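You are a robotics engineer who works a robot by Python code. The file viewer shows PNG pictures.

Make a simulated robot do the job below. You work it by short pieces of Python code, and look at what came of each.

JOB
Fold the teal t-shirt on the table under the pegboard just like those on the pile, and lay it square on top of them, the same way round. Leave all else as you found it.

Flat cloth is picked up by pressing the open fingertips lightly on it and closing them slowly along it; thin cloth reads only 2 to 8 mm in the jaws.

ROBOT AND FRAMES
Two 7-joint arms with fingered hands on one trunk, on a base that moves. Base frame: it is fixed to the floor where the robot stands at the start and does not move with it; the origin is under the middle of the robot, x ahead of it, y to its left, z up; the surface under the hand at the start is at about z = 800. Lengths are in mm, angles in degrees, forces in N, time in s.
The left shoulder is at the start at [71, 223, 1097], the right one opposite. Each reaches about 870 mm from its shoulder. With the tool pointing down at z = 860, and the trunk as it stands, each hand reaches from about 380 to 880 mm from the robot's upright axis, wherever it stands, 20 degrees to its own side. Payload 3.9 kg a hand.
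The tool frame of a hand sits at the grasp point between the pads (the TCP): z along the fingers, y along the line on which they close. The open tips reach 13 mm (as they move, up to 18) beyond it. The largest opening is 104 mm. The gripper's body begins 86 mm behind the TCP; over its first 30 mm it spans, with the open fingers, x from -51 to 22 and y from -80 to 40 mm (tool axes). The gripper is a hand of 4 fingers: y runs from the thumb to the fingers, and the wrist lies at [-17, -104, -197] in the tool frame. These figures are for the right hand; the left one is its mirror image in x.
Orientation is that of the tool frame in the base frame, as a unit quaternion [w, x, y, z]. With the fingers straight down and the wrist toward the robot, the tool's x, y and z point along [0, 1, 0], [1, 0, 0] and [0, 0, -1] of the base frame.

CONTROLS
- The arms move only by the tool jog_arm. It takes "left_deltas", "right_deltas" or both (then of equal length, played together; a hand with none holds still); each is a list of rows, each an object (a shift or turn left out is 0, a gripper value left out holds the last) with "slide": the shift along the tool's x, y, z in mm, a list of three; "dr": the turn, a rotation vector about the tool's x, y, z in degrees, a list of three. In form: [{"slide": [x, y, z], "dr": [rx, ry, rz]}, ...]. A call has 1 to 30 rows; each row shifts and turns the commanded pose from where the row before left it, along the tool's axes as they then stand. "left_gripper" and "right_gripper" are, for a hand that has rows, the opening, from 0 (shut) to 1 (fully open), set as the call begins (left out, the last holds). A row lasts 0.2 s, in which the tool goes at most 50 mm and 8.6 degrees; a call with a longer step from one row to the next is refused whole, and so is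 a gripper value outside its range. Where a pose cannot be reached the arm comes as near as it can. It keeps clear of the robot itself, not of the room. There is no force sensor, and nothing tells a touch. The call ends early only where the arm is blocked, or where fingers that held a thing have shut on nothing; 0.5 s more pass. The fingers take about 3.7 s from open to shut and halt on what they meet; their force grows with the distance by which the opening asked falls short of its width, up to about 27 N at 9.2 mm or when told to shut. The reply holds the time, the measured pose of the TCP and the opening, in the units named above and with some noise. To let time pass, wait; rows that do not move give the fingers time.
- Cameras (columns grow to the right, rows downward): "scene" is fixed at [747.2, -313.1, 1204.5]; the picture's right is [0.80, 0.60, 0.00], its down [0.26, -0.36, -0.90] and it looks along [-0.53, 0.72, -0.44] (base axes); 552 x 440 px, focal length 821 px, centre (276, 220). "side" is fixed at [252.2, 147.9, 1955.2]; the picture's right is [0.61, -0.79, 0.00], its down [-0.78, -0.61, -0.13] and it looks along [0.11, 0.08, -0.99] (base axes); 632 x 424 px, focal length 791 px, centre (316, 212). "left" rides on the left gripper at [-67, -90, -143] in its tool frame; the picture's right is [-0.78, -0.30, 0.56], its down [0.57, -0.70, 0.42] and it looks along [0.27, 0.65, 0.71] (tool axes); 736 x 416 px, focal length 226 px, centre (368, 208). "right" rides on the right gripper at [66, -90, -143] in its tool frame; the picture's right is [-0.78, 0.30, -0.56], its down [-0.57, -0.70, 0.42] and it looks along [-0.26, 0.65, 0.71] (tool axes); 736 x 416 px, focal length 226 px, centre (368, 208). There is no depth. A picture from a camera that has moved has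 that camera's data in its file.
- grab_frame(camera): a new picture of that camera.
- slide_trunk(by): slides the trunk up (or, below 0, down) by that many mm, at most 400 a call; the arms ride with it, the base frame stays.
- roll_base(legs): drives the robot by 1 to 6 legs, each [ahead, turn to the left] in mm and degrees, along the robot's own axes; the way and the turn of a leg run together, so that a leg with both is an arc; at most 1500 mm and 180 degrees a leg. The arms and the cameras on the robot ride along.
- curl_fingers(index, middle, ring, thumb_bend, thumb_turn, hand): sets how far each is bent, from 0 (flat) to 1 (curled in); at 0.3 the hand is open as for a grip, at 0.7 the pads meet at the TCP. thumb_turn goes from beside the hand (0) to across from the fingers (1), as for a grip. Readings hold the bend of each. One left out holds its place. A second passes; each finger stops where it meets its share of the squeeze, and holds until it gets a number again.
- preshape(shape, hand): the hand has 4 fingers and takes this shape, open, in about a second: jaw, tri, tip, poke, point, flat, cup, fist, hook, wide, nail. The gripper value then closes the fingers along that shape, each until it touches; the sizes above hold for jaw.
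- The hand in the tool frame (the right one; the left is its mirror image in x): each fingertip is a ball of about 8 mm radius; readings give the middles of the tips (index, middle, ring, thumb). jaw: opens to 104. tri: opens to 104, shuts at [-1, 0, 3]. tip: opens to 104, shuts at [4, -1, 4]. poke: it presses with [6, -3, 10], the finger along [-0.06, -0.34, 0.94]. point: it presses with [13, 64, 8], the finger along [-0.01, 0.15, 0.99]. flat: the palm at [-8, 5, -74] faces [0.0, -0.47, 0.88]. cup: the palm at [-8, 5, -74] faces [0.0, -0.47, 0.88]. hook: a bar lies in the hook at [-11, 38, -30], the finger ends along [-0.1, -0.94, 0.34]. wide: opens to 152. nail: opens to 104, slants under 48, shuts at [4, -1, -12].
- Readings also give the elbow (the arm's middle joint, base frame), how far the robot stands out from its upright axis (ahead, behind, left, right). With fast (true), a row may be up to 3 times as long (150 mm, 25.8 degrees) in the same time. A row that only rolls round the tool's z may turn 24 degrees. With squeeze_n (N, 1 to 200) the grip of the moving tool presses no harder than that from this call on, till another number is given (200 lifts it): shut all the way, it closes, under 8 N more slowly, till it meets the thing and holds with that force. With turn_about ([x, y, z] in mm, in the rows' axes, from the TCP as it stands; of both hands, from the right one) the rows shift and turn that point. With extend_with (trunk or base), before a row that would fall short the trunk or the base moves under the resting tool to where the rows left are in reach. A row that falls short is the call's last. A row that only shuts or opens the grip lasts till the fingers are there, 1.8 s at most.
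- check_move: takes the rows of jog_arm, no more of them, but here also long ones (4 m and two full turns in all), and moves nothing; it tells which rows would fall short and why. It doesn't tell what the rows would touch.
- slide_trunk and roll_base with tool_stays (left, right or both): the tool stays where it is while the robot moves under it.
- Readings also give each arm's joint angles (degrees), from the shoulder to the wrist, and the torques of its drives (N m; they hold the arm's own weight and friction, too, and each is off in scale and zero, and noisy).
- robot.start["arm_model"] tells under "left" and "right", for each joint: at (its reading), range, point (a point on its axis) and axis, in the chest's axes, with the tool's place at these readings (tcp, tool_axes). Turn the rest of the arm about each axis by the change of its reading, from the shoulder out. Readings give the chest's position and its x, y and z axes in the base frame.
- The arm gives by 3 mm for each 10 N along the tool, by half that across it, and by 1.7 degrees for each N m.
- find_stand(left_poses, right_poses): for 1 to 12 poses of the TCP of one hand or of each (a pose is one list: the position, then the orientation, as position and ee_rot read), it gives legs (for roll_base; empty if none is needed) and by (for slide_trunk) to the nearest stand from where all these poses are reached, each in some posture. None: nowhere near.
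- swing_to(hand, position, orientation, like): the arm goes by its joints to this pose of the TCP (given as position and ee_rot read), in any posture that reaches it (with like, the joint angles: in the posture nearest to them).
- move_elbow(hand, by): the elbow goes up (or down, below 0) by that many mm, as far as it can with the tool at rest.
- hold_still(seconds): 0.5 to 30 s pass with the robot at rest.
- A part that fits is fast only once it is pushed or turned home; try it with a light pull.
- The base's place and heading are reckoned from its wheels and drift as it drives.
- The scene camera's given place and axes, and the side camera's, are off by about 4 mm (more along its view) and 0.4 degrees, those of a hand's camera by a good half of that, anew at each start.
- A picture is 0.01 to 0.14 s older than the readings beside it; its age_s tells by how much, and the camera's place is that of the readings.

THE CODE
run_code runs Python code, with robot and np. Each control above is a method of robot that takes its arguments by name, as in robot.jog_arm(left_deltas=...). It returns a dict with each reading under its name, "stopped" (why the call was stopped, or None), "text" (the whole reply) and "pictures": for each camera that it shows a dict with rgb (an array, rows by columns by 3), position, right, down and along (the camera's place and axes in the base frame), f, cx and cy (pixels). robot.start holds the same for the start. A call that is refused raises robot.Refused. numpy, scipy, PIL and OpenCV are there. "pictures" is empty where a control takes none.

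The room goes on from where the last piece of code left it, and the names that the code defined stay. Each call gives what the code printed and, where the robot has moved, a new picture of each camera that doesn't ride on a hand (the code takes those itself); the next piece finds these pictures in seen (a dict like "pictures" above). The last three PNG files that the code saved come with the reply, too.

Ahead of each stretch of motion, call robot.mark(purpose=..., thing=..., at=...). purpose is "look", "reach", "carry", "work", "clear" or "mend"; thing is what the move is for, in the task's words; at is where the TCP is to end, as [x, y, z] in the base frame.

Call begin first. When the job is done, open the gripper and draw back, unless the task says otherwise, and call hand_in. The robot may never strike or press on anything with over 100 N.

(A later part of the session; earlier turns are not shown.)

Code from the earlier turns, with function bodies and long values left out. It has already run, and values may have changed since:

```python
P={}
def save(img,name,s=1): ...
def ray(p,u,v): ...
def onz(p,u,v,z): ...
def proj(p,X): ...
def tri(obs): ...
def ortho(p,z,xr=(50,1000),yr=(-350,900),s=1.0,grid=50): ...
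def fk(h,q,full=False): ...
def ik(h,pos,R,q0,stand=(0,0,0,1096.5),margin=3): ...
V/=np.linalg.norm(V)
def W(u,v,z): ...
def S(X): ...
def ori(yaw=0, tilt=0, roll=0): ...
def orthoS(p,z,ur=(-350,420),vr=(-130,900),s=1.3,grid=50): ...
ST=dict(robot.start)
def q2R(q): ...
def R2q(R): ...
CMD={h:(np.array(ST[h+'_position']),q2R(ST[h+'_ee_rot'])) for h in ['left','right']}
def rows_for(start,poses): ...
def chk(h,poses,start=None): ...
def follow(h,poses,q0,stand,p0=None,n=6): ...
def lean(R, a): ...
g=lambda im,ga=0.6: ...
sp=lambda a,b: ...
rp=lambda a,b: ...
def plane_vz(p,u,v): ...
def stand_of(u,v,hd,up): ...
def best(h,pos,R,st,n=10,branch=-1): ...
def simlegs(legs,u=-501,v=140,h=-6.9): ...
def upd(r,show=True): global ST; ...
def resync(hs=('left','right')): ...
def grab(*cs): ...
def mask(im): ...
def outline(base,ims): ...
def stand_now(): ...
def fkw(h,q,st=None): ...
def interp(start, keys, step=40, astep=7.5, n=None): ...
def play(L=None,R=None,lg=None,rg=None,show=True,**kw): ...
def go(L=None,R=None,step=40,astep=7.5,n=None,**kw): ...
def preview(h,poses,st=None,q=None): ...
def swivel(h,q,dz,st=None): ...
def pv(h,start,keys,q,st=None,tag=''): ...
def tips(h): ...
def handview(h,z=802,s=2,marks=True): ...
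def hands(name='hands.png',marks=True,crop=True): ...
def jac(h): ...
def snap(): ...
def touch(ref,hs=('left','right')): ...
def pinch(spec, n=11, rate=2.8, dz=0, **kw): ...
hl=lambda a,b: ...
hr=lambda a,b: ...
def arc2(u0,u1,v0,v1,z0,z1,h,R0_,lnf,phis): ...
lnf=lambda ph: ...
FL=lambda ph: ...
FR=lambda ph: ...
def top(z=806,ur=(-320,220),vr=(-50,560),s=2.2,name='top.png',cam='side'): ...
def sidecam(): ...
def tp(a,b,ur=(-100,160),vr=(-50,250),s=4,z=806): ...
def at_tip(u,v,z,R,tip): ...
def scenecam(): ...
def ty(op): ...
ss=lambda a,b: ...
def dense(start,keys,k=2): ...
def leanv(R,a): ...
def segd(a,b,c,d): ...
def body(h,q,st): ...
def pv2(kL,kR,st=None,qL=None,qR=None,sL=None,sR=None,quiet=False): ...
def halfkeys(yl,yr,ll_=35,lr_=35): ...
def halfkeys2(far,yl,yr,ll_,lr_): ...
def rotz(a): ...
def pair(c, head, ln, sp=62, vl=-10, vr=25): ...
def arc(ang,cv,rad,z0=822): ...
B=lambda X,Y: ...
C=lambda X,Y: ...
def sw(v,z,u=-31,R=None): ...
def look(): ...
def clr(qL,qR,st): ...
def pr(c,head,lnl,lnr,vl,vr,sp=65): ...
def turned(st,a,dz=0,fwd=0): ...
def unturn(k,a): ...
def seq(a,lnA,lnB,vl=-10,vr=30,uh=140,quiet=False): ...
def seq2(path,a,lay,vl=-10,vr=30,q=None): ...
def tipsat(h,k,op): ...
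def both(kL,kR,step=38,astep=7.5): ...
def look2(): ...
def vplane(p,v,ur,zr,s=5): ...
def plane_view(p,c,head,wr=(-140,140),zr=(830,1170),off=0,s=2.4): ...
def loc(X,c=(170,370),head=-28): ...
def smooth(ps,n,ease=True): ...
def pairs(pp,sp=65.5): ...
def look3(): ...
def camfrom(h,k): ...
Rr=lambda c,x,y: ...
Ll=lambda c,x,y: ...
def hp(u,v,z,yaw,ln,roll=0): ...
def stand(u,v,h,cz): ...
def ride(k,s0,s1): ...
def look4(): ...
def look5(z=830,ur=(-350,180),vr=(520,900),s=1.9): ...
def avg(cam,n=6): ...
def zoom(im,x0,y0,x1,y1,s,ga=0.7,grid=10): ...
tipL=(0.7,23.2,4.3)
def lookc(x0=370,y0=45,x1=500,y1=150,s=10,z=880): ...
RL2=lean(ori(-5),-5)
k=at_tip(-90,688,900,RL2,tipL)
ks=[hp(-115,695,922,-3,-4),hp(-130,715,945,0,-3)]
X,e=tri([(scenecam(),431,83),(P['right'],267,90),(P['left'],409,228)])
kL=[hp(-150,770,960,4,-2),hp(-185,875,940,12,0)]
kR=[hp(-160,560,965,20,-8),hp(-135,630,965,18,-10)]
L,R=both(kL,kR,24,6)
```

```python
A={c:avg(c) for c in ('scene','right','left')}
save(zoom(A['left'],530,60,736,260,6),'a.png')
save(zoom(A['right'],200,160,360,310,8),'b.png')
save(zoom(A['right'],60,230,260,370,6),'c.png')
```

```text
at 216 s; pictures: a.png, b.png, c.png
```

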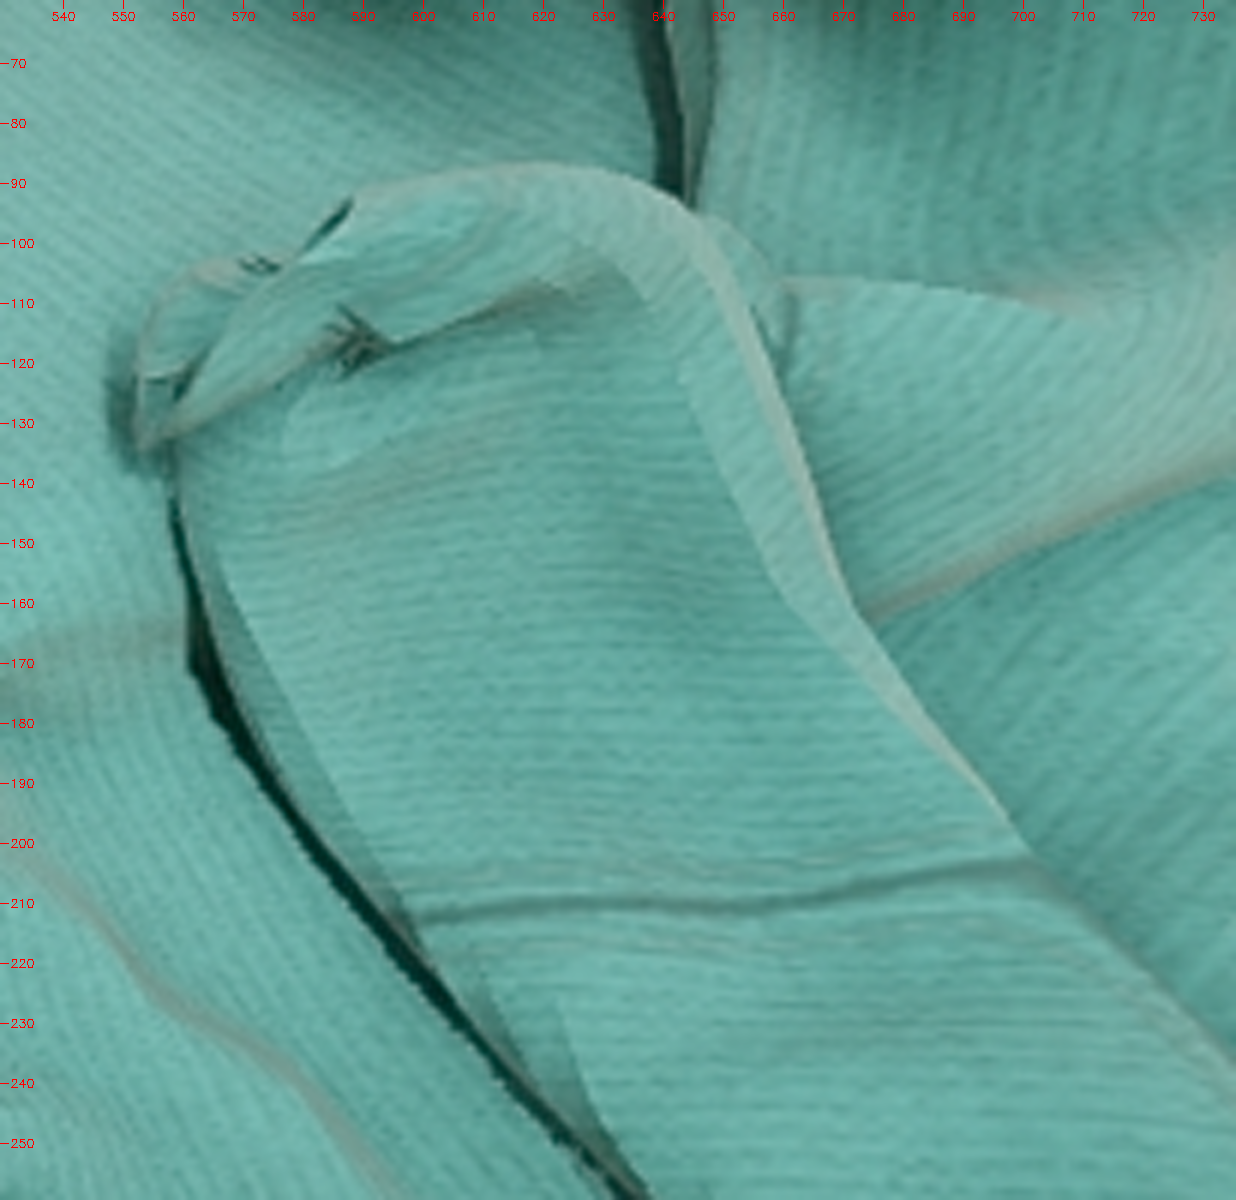

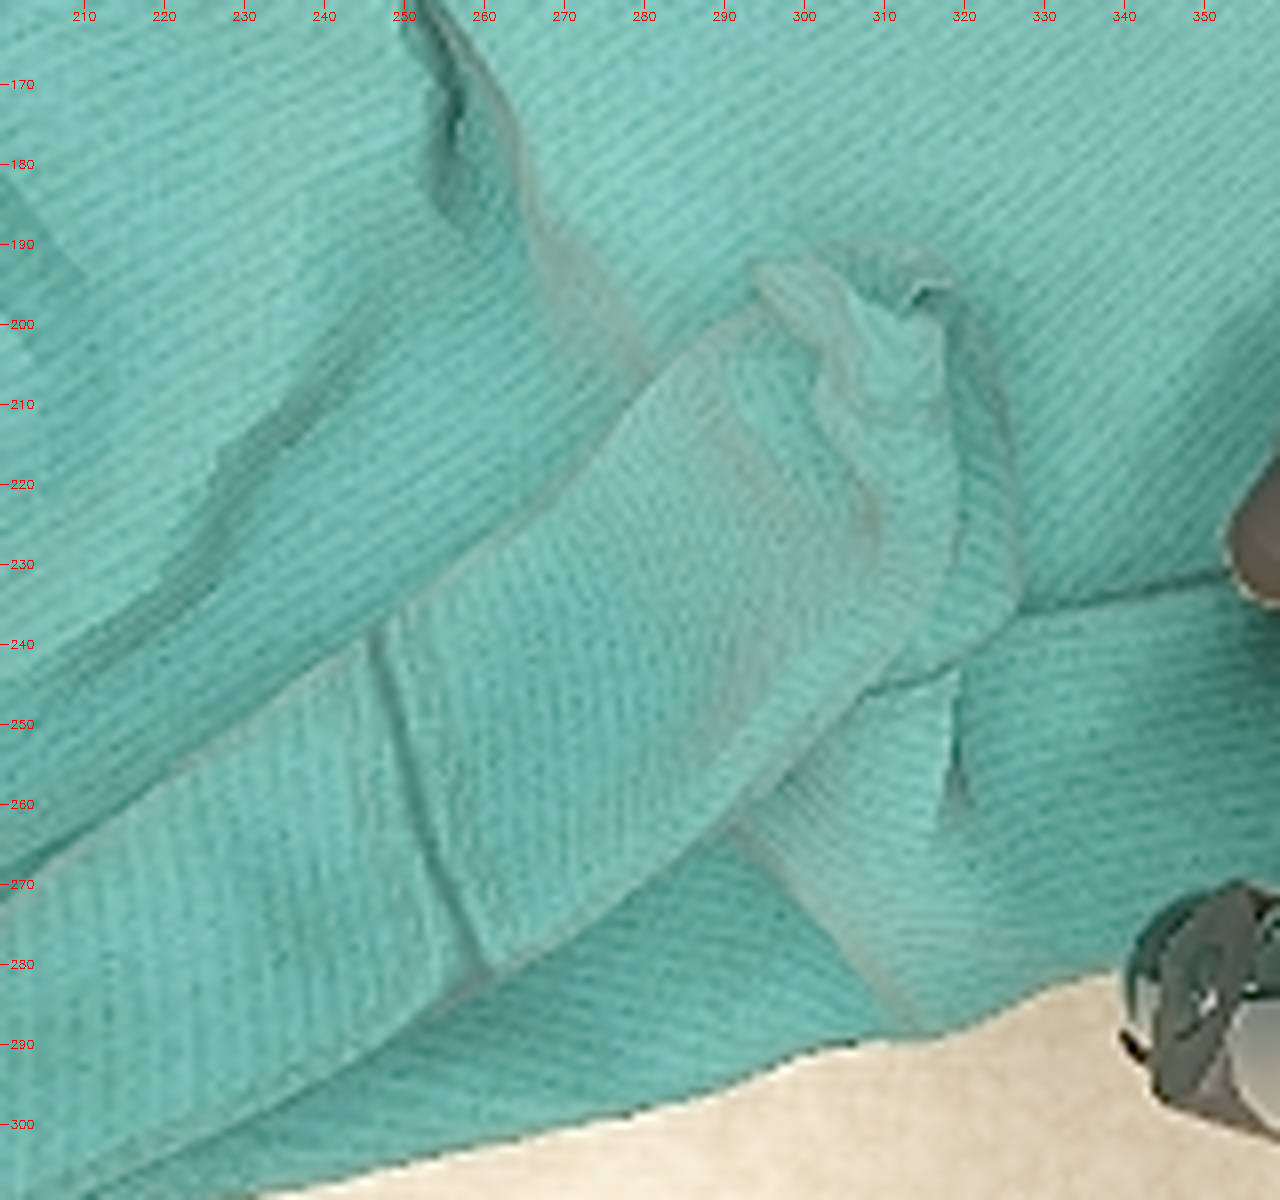

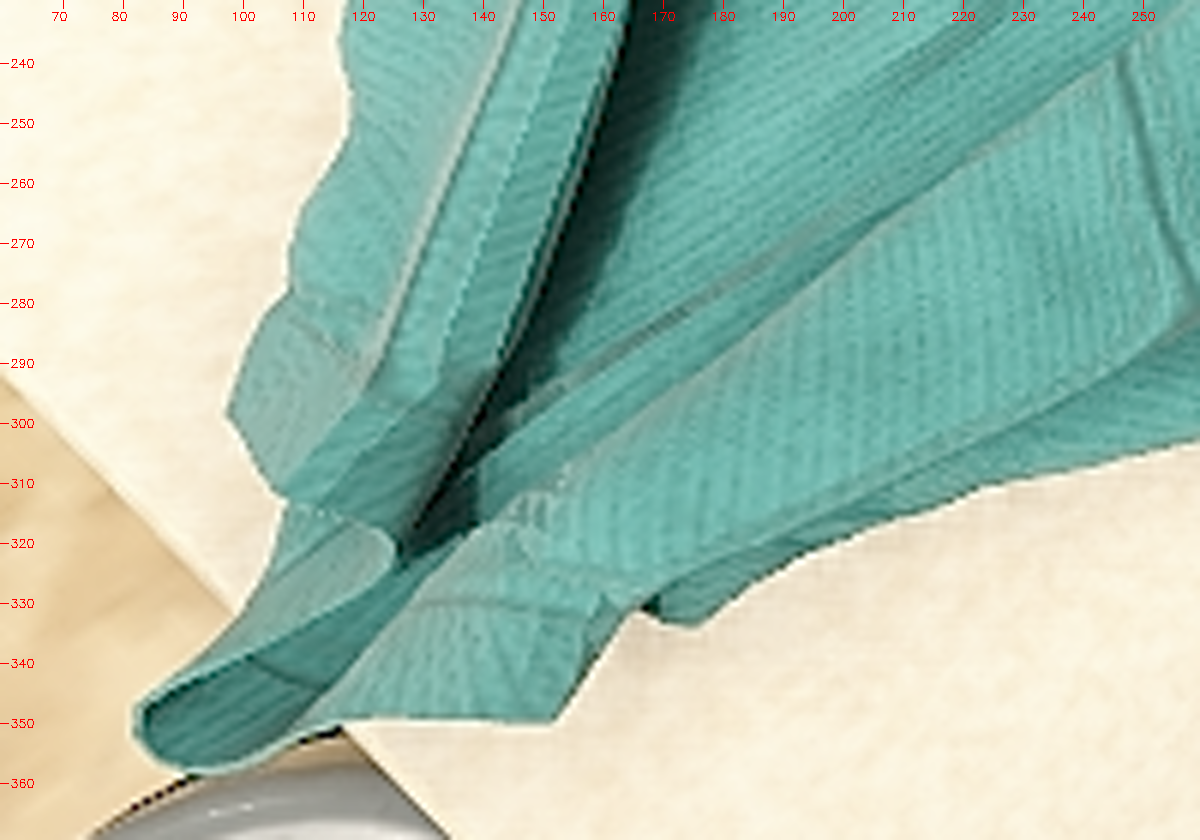

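```python
sc=scenecam();lc=dict(P['left']);rc=P['right']
lc2=dict(lc);lc2['position']=np.array(lc['position'])+V*10
for k,o in {'tip':[(sc,429,83),(rc,294,193),(lc2,553,133)],'tip2':[(rc,294,193),(lc2,553,133)],'tip3':[(sc,429,83),(rc,294,193)],
  'seamR':[(rc,260,281),(lc2,700,203)],'seamL':[(rc,246,238),(lc2,599,213)],'bend':[(rc,317,230),(lc2,630,89)],'cuffend':[(rc,317,199),(lc2,588,93)],
  'st':[(rc,302,210),(lc2,590,116)]}.items():
    X,e=tri(o);print(k,S(X).round(1),e)
# where the right tips really show in the scene picture
print([proj(sc,t).round(1) for t in tips('right')])
print(S(onz(sc,429,83,908)),S(onz(sc,420,88,905)))
```

```text
tip [-123.9  718.4  896. ] [array([3.8, 1.5]), array([-6.5, -2.9]), array([11.9, -5.5])]
tip2 [-109.1  717.1  873.2] [array([ 0.6, -1.2]), array([1.7, 1. ])]
tip3 [-124.5  710.4  900.8] [array([ 1.5, -0.6]), array([-1. ,  1.8])]
seamR [-189.2  661.4  822.4] [array([ 0.5, -0.7]), array([1.5, 0.7])]
seamL [-170.2  711.9  816. ] [array([ 0.3, -0.4]), array([0.7, 0.4])]
bend [-119.3  669.3  890.3] [array([ 2.1, -4.5]), array([8.5, 2.9])]
cuffend [-105.5  693.1  898.9] [array([-0.,  0.]), array([ 0., -0.])]
st [-118.2  695.3  883.8] [array([ 1., -2.]), array([3.1, 1.5])]
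[array([421.6,  49.8]), array([421.1,  54.1]), array([420.4,  55.3]), array([380.5,  41.8])]
[-117.33116999  683.80653164  908.        ] [-122.83308523  668.0355485   905.        ]
at 216 s; pictures: none, as the robot has not moved
```

```python
for px in [(294,193),(305,205),(310,215),(317,230),(317,199)]:print(px,S(onz(P['right'],*px,900)).round())
kR=[hp(-112,678,935,12,-10),hp(-111,688,912,8,-10),hp(-111,689,897,8,-10)]
_=pv2([CMD['left']]*3,kR)
robot.mark(purpose='mend',thing='right sleeve of the teal t-shirt',at=[float(x) for x in kR[-1][0]])
play(None,interp(CMD['right'],kR,22,6))
lookc(370,45,500,150,10)
```

```text
(294, 193) [-122.  712.  900.]
(305, 205) [-121.  695.  900.]
(310, 215) [-124.  684.  900.]
(317, 230) [-128.  667.  900.]
(317, 199) [-106.  693.  900.]
[-185.  875.  940.] [-112.  678.  935.] err 0 0 marg (19, 4) (40, 6) clear 55 elL [-588. 1040. 1208.] elR [-254.  309. 1197.] minv 278
[-185.  875.  940.] [-111.  688.  912.] err 0 0 marg (19, 4) (40, 6) clear 51 elL [-588. 1040. 1208.] elR [-258.  326. 1185.] minv 326
[-185.  875.  940.] [-111.  689.  897.] err 0 0 marg (19, 4) (41, 6) clear 54 elL [-588. 1040. 1208.] elR [-260.  329. 1179.] minv 329
t 217.8 stopped None
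left uvz [-185.1  874.9  940.2] open 0.0 q [26.2, 76.5, -53.3, 124.3, 28.4, -56.6, 70.7] elbow [-587. 1040. 1208.]
right uvz [-111.4  690.2  896.9] open 30.5 q [65.7, 26.2, -83.5, 89.8, 41.6, -73.0, 89.2] elbow [-261.  329. 1178.]
left [[-181.0, 869.0, 936.0], [-185.0, 887.0, 935.0], [-191.0, 904.0, 939.0], [-195.0, 874.0, 936.0]]
right [[-90.0, 702.0, 889.0], [-88.0, 684.0, 889.0], [-85.0, 663.0, 893.0], [-137.0, 687.0, 899.0]]
at 218 s; pictures: scene, side, a.png, h.png
```

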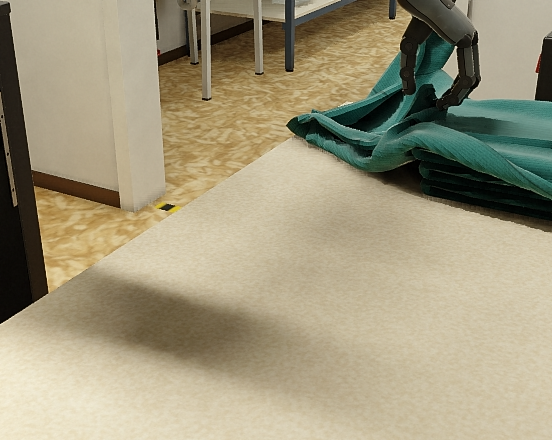

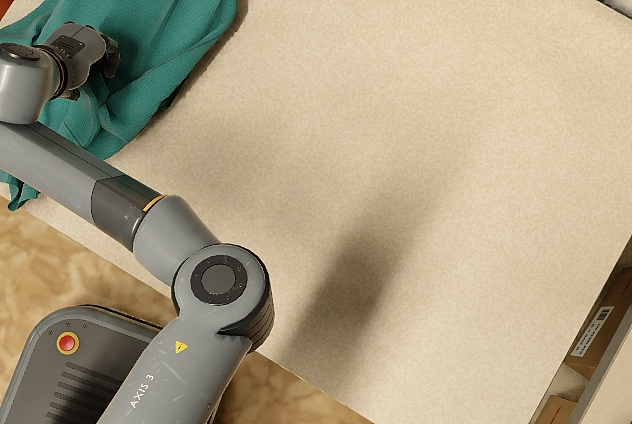

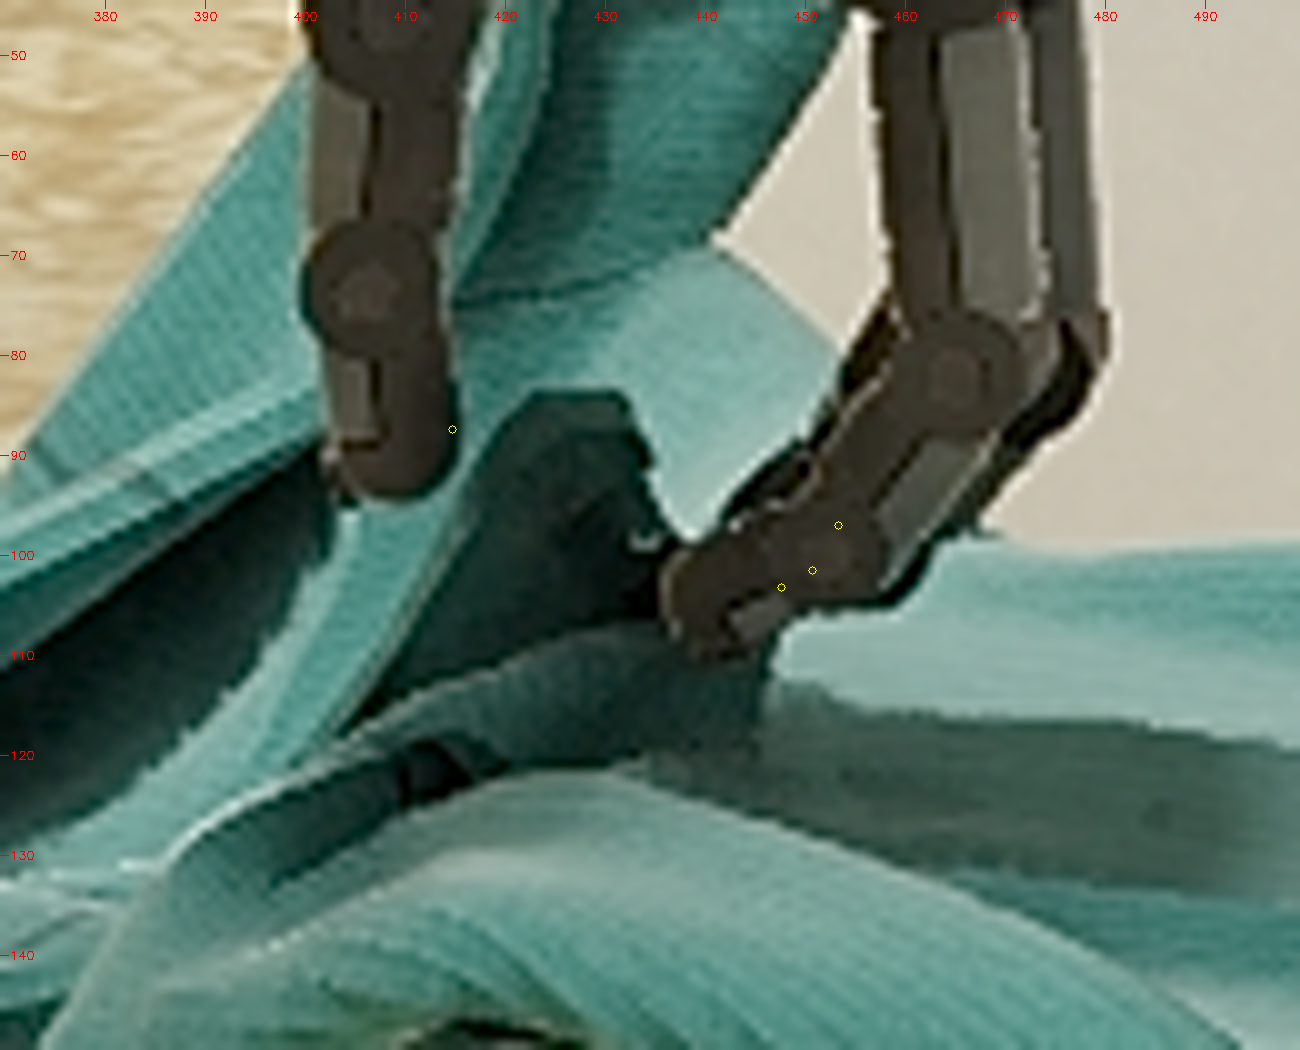

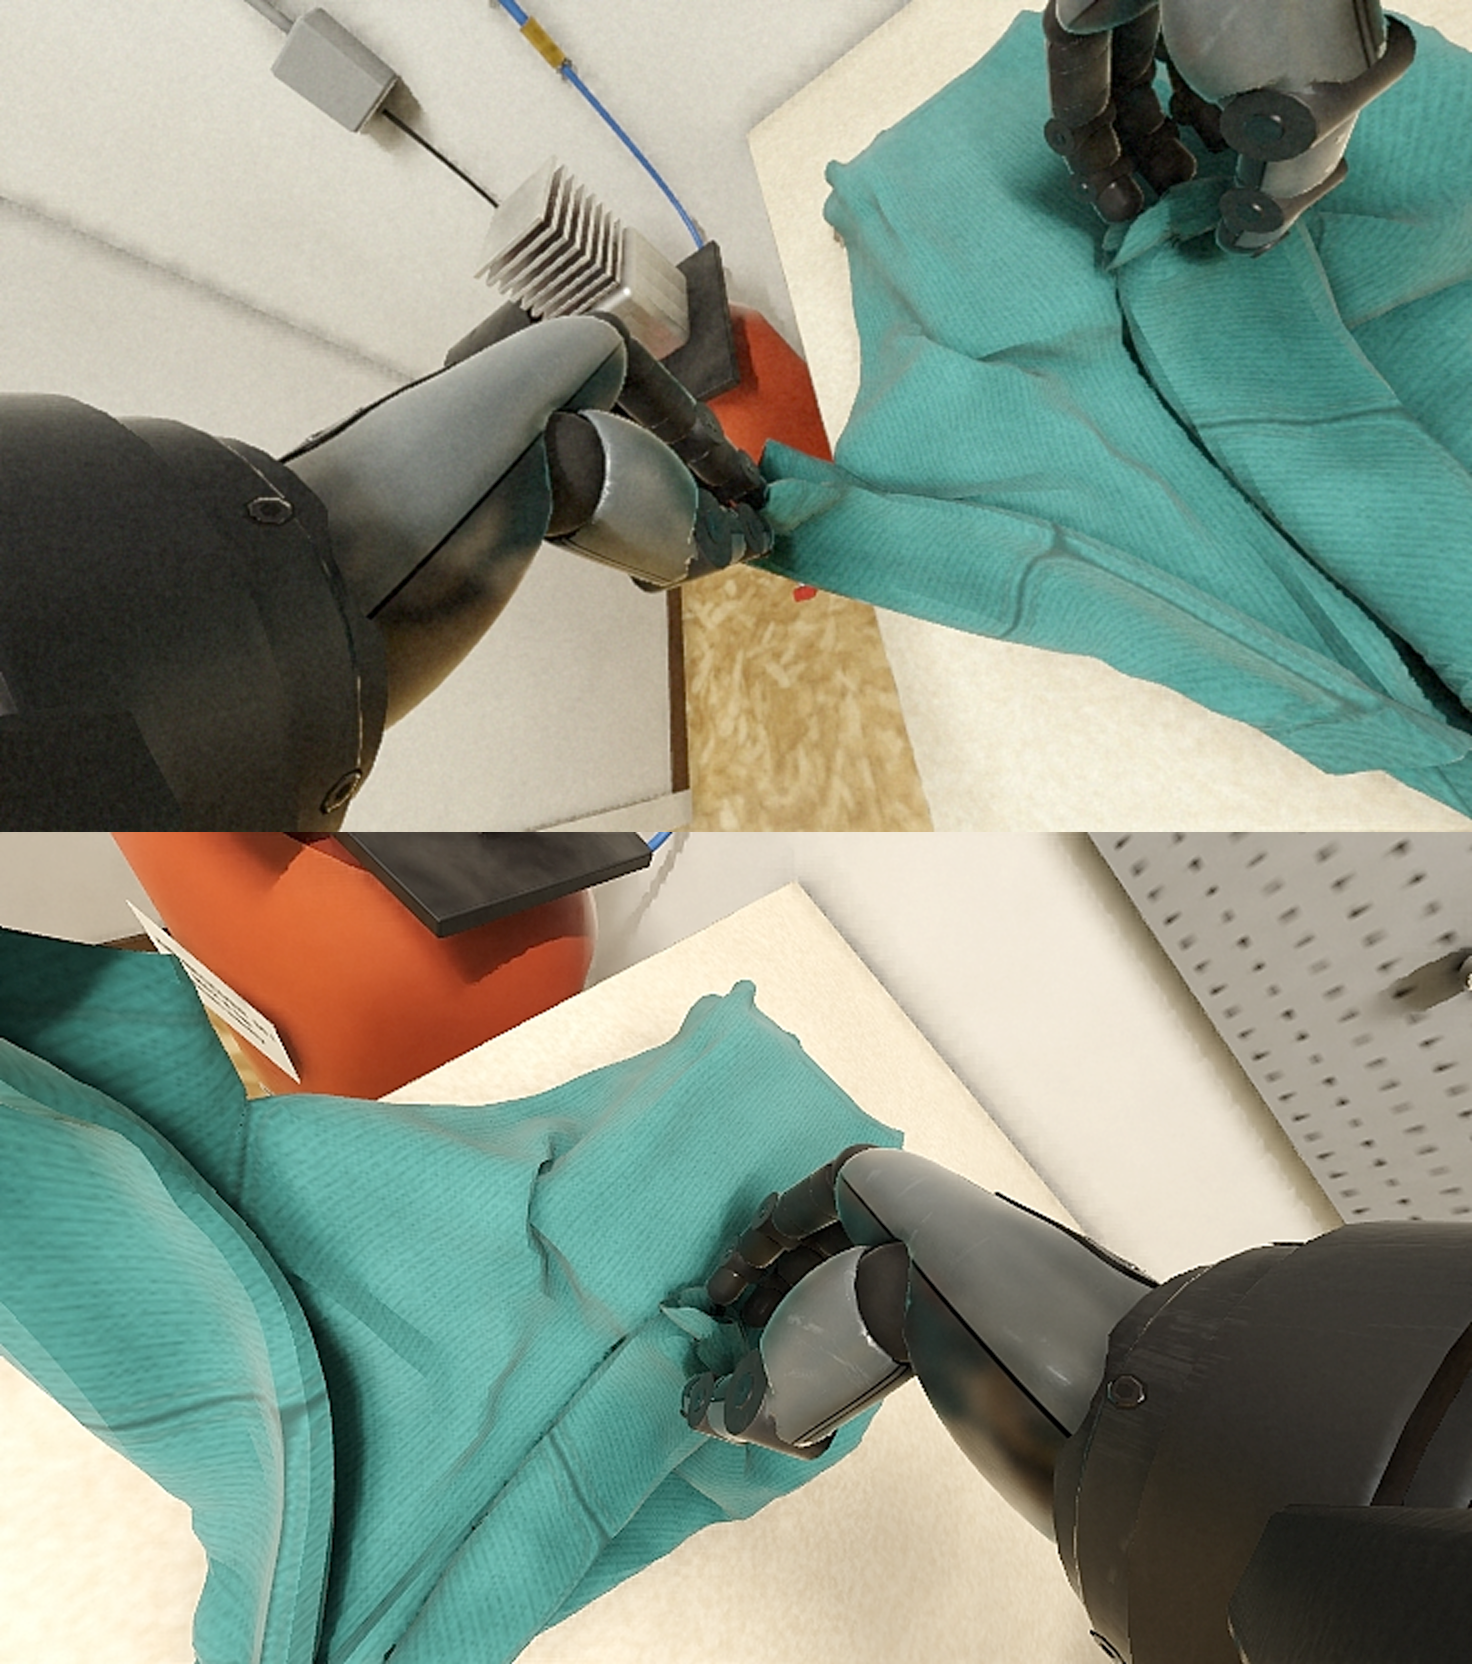

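```python
robot.mark(purpose='mend',thing='right sleeve of the teal t-shirt',at=[float(x) for x in W(-135,650,945)])
pinch({'right':-2},n=7,rate=0.5,squeeze_n=9)
print(ST['right_opening'],ST['right_bend'])
play(None,interp(CMD['right'],[hp(-118,680,920,8,-8),hp(-135,645,945,6,-5)],16,6))
lookc(350,20,500,150,9)
```

```text
0.0 [0.69, 0.71, 0.72, 0.7, 1.0]
t 222.6 stopped None
left uvz [-185.1  875.2  940.1] open 0.0 q [26.3, 76.6, -53.3, 124.4, 28.5, -56.6, 70.7] elbow [-587. 1040. 1208.]
right uvz [-135.5  645.5  945. ] open 0.0 q [65.3, 37.8, -82.8, 109.0, 36.4, -80.7, 96.8] elbow [-259.  274. 1197.]
left [[-181.0, 869.0, 936.0], [-185.0, 887.0, 935.0], [-191.0, 904.0, 939.0], [-195.0, 874.0, 936.0]]
right [[-133.0, 653.0, 941.0], [-132.0, 635.0, 940.0], [-131.0, 616.0, 945.0], [-146.0, 643.0, 941.0]]
at 223 s; pictures: scene, side, a.png, h.png
```

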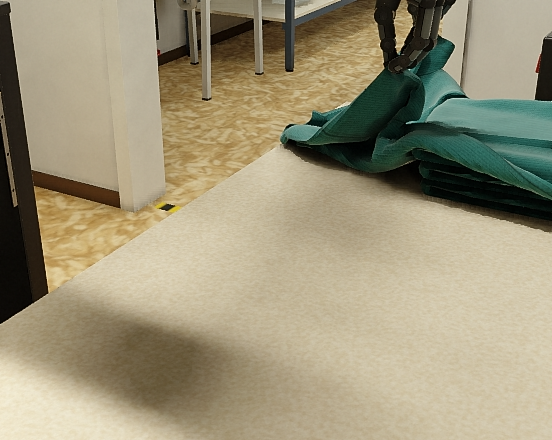

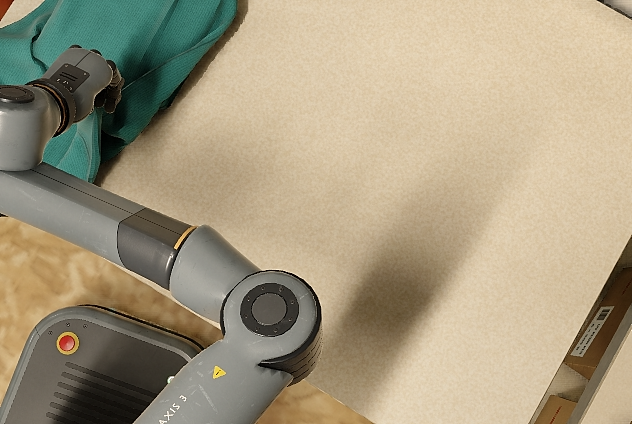

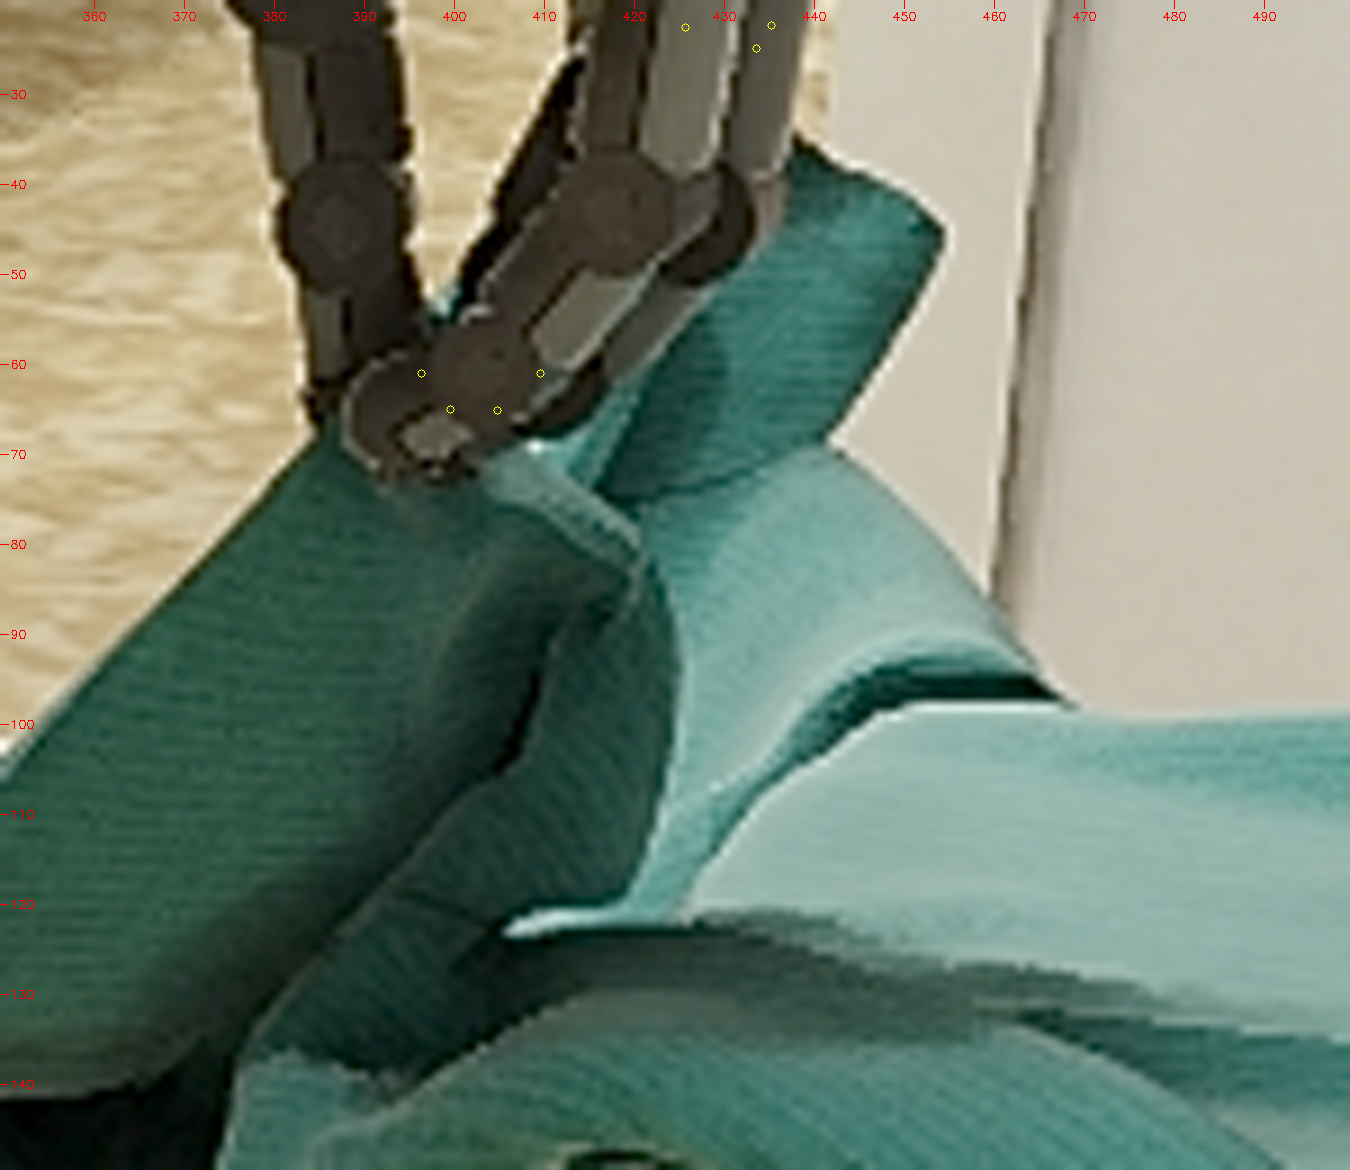

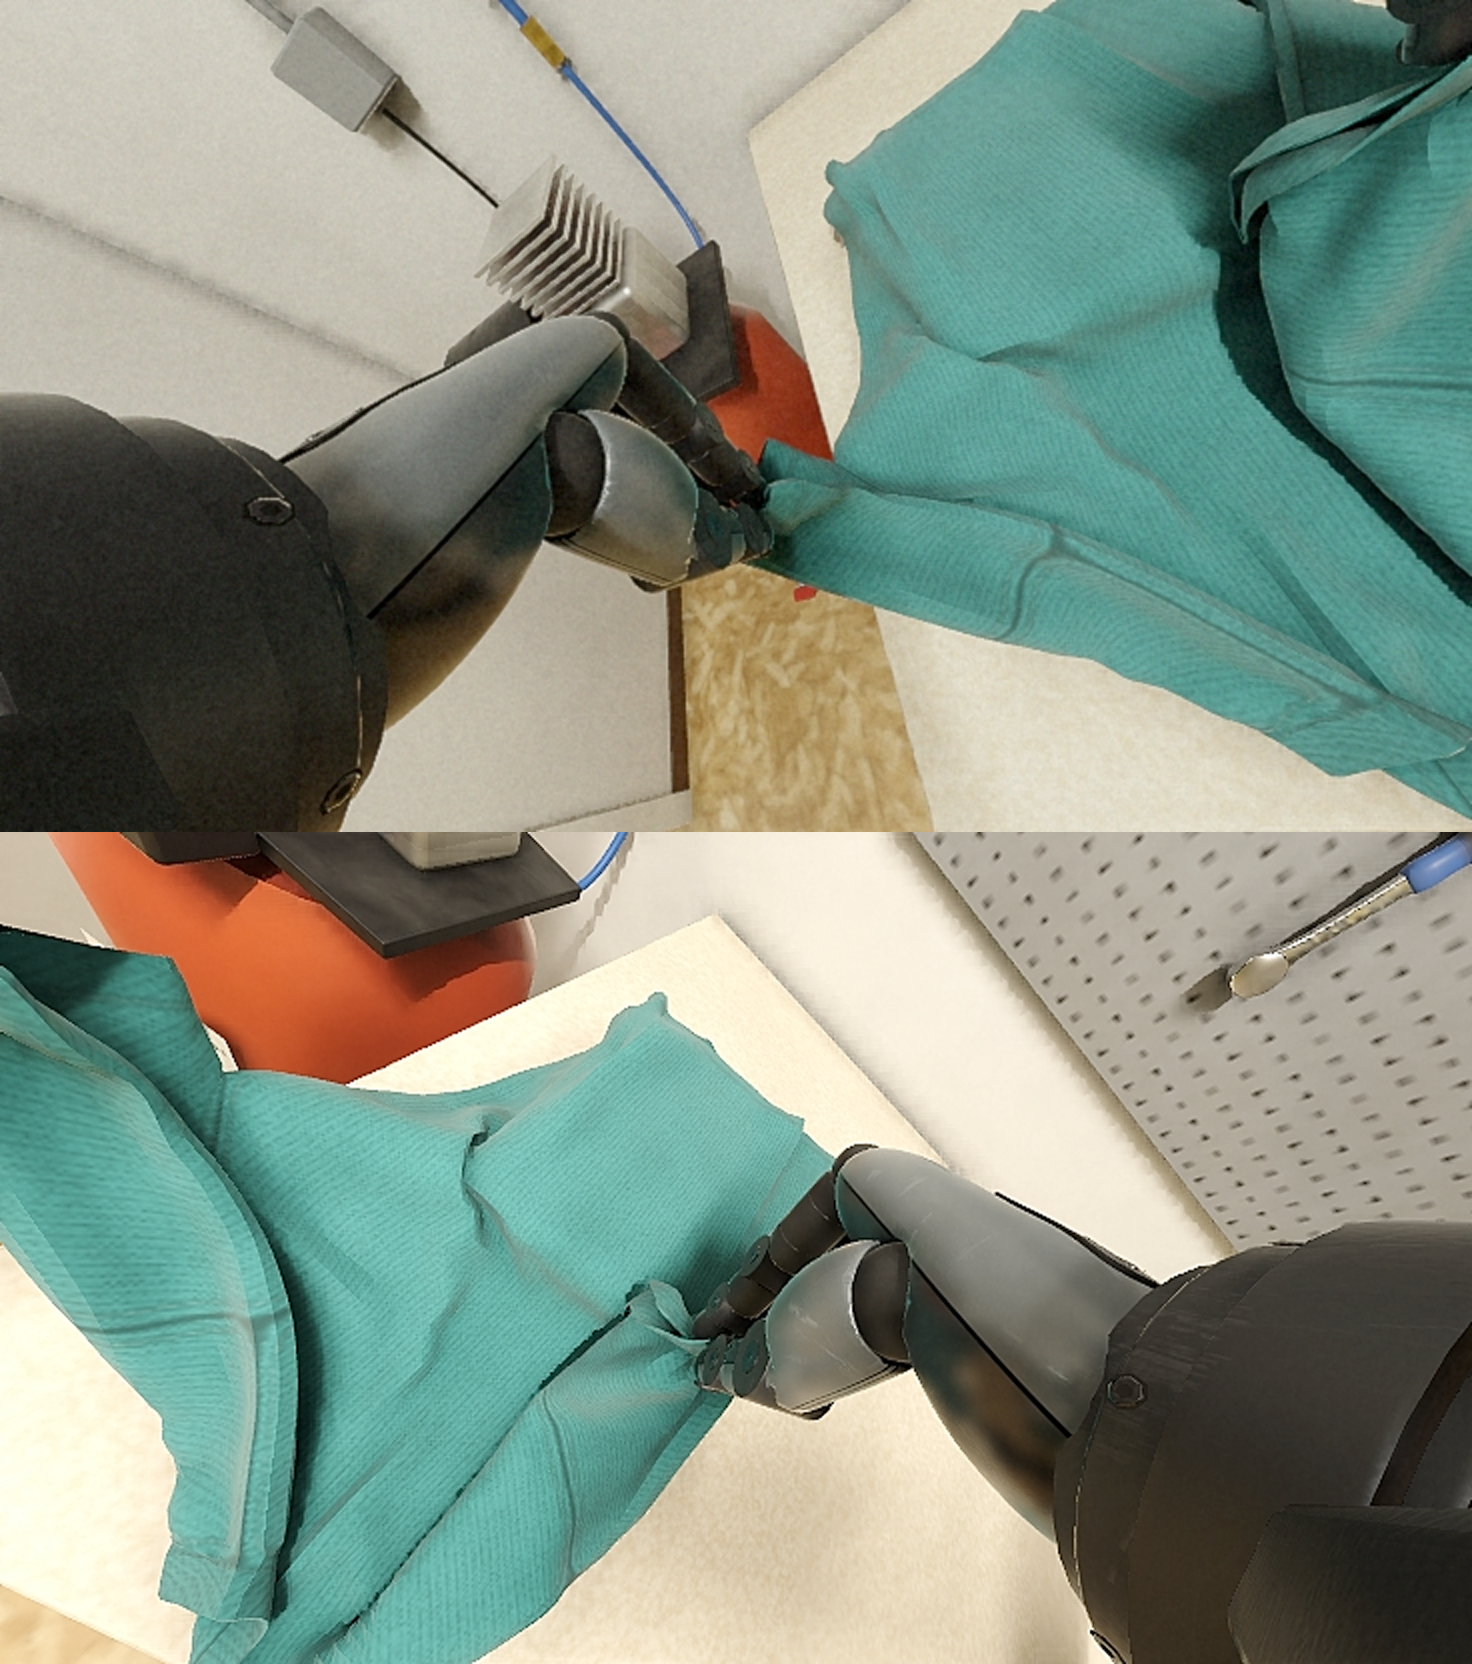

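```python
kL=[hp(-190,885,935,14,0),hp(-205,910,905,20,0),hp(-215,932,875,25,0)]
kR=[hp(-165,575,945,2,-2),hp(-200,505,910,-4,0),hp(-215,462,875,-8,0)]
_=pv2(kL,kR)
robot.mark(purpose='mend',thing='sleeves of the teal t-shirt',at=[float(x) for x in kR[-1][0]])
L,R=both(kL,kR,22,6)
play(L,R)
def look6(z=815,ur=(-400,180),vr=(400,1000),s=1.2):
    grab('scene','left','right','side')
    save(g(P['scene']['rgb'][0:260,152:552],0.6),'a.png',3)
    save(g(np.vstack([handview('left',marks=False),handview('right',marks=False)]),0.8),'h.png')
    save(g(orthoS(sidecam(),z,ur,vr,s*1.5,20),0.7),'o.png')
look6()
```

```text
[-190.  885.  935.] [-165.  575.  945.] err 0 0 marg (19, 4) (19, 4) clear 77 elL [-594. 1042. 1210.] elR [-280.  209. 1199.] minv 209
[-205.  910.  905.] [-200.  505.  910.] err 0 0 marg (22, 4) (11, 4) clear 148 elL [-608. 1041. 1202.] elR [-315.  157. 1191.] minv 157
[-215.  932.  875.] [-215.  462.  875.] err 0 0 marg (26, 4) (11, 4) clear 228 elL [-616. 1038. 1191.] elR [-338.  132. 1187.] minv 132
t 225.7 stopped None
left uvz [-214.7  931.3  875. ] open 0.0 q [16.0, 75.5, -52.8, 117.8, 17.7, -54.0, 83.3] elbow [-617. 1038. 1190.]
right uvz [-215.2  462.7  874.2] open 0.0 q [45.9, 63.9, -93.7, 132.0, 8.5, -82.1, 117.1] elbow [-338.  132. 1188.]
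at 226 s; pictures: scene, side, a.png, h.png, o.png
```

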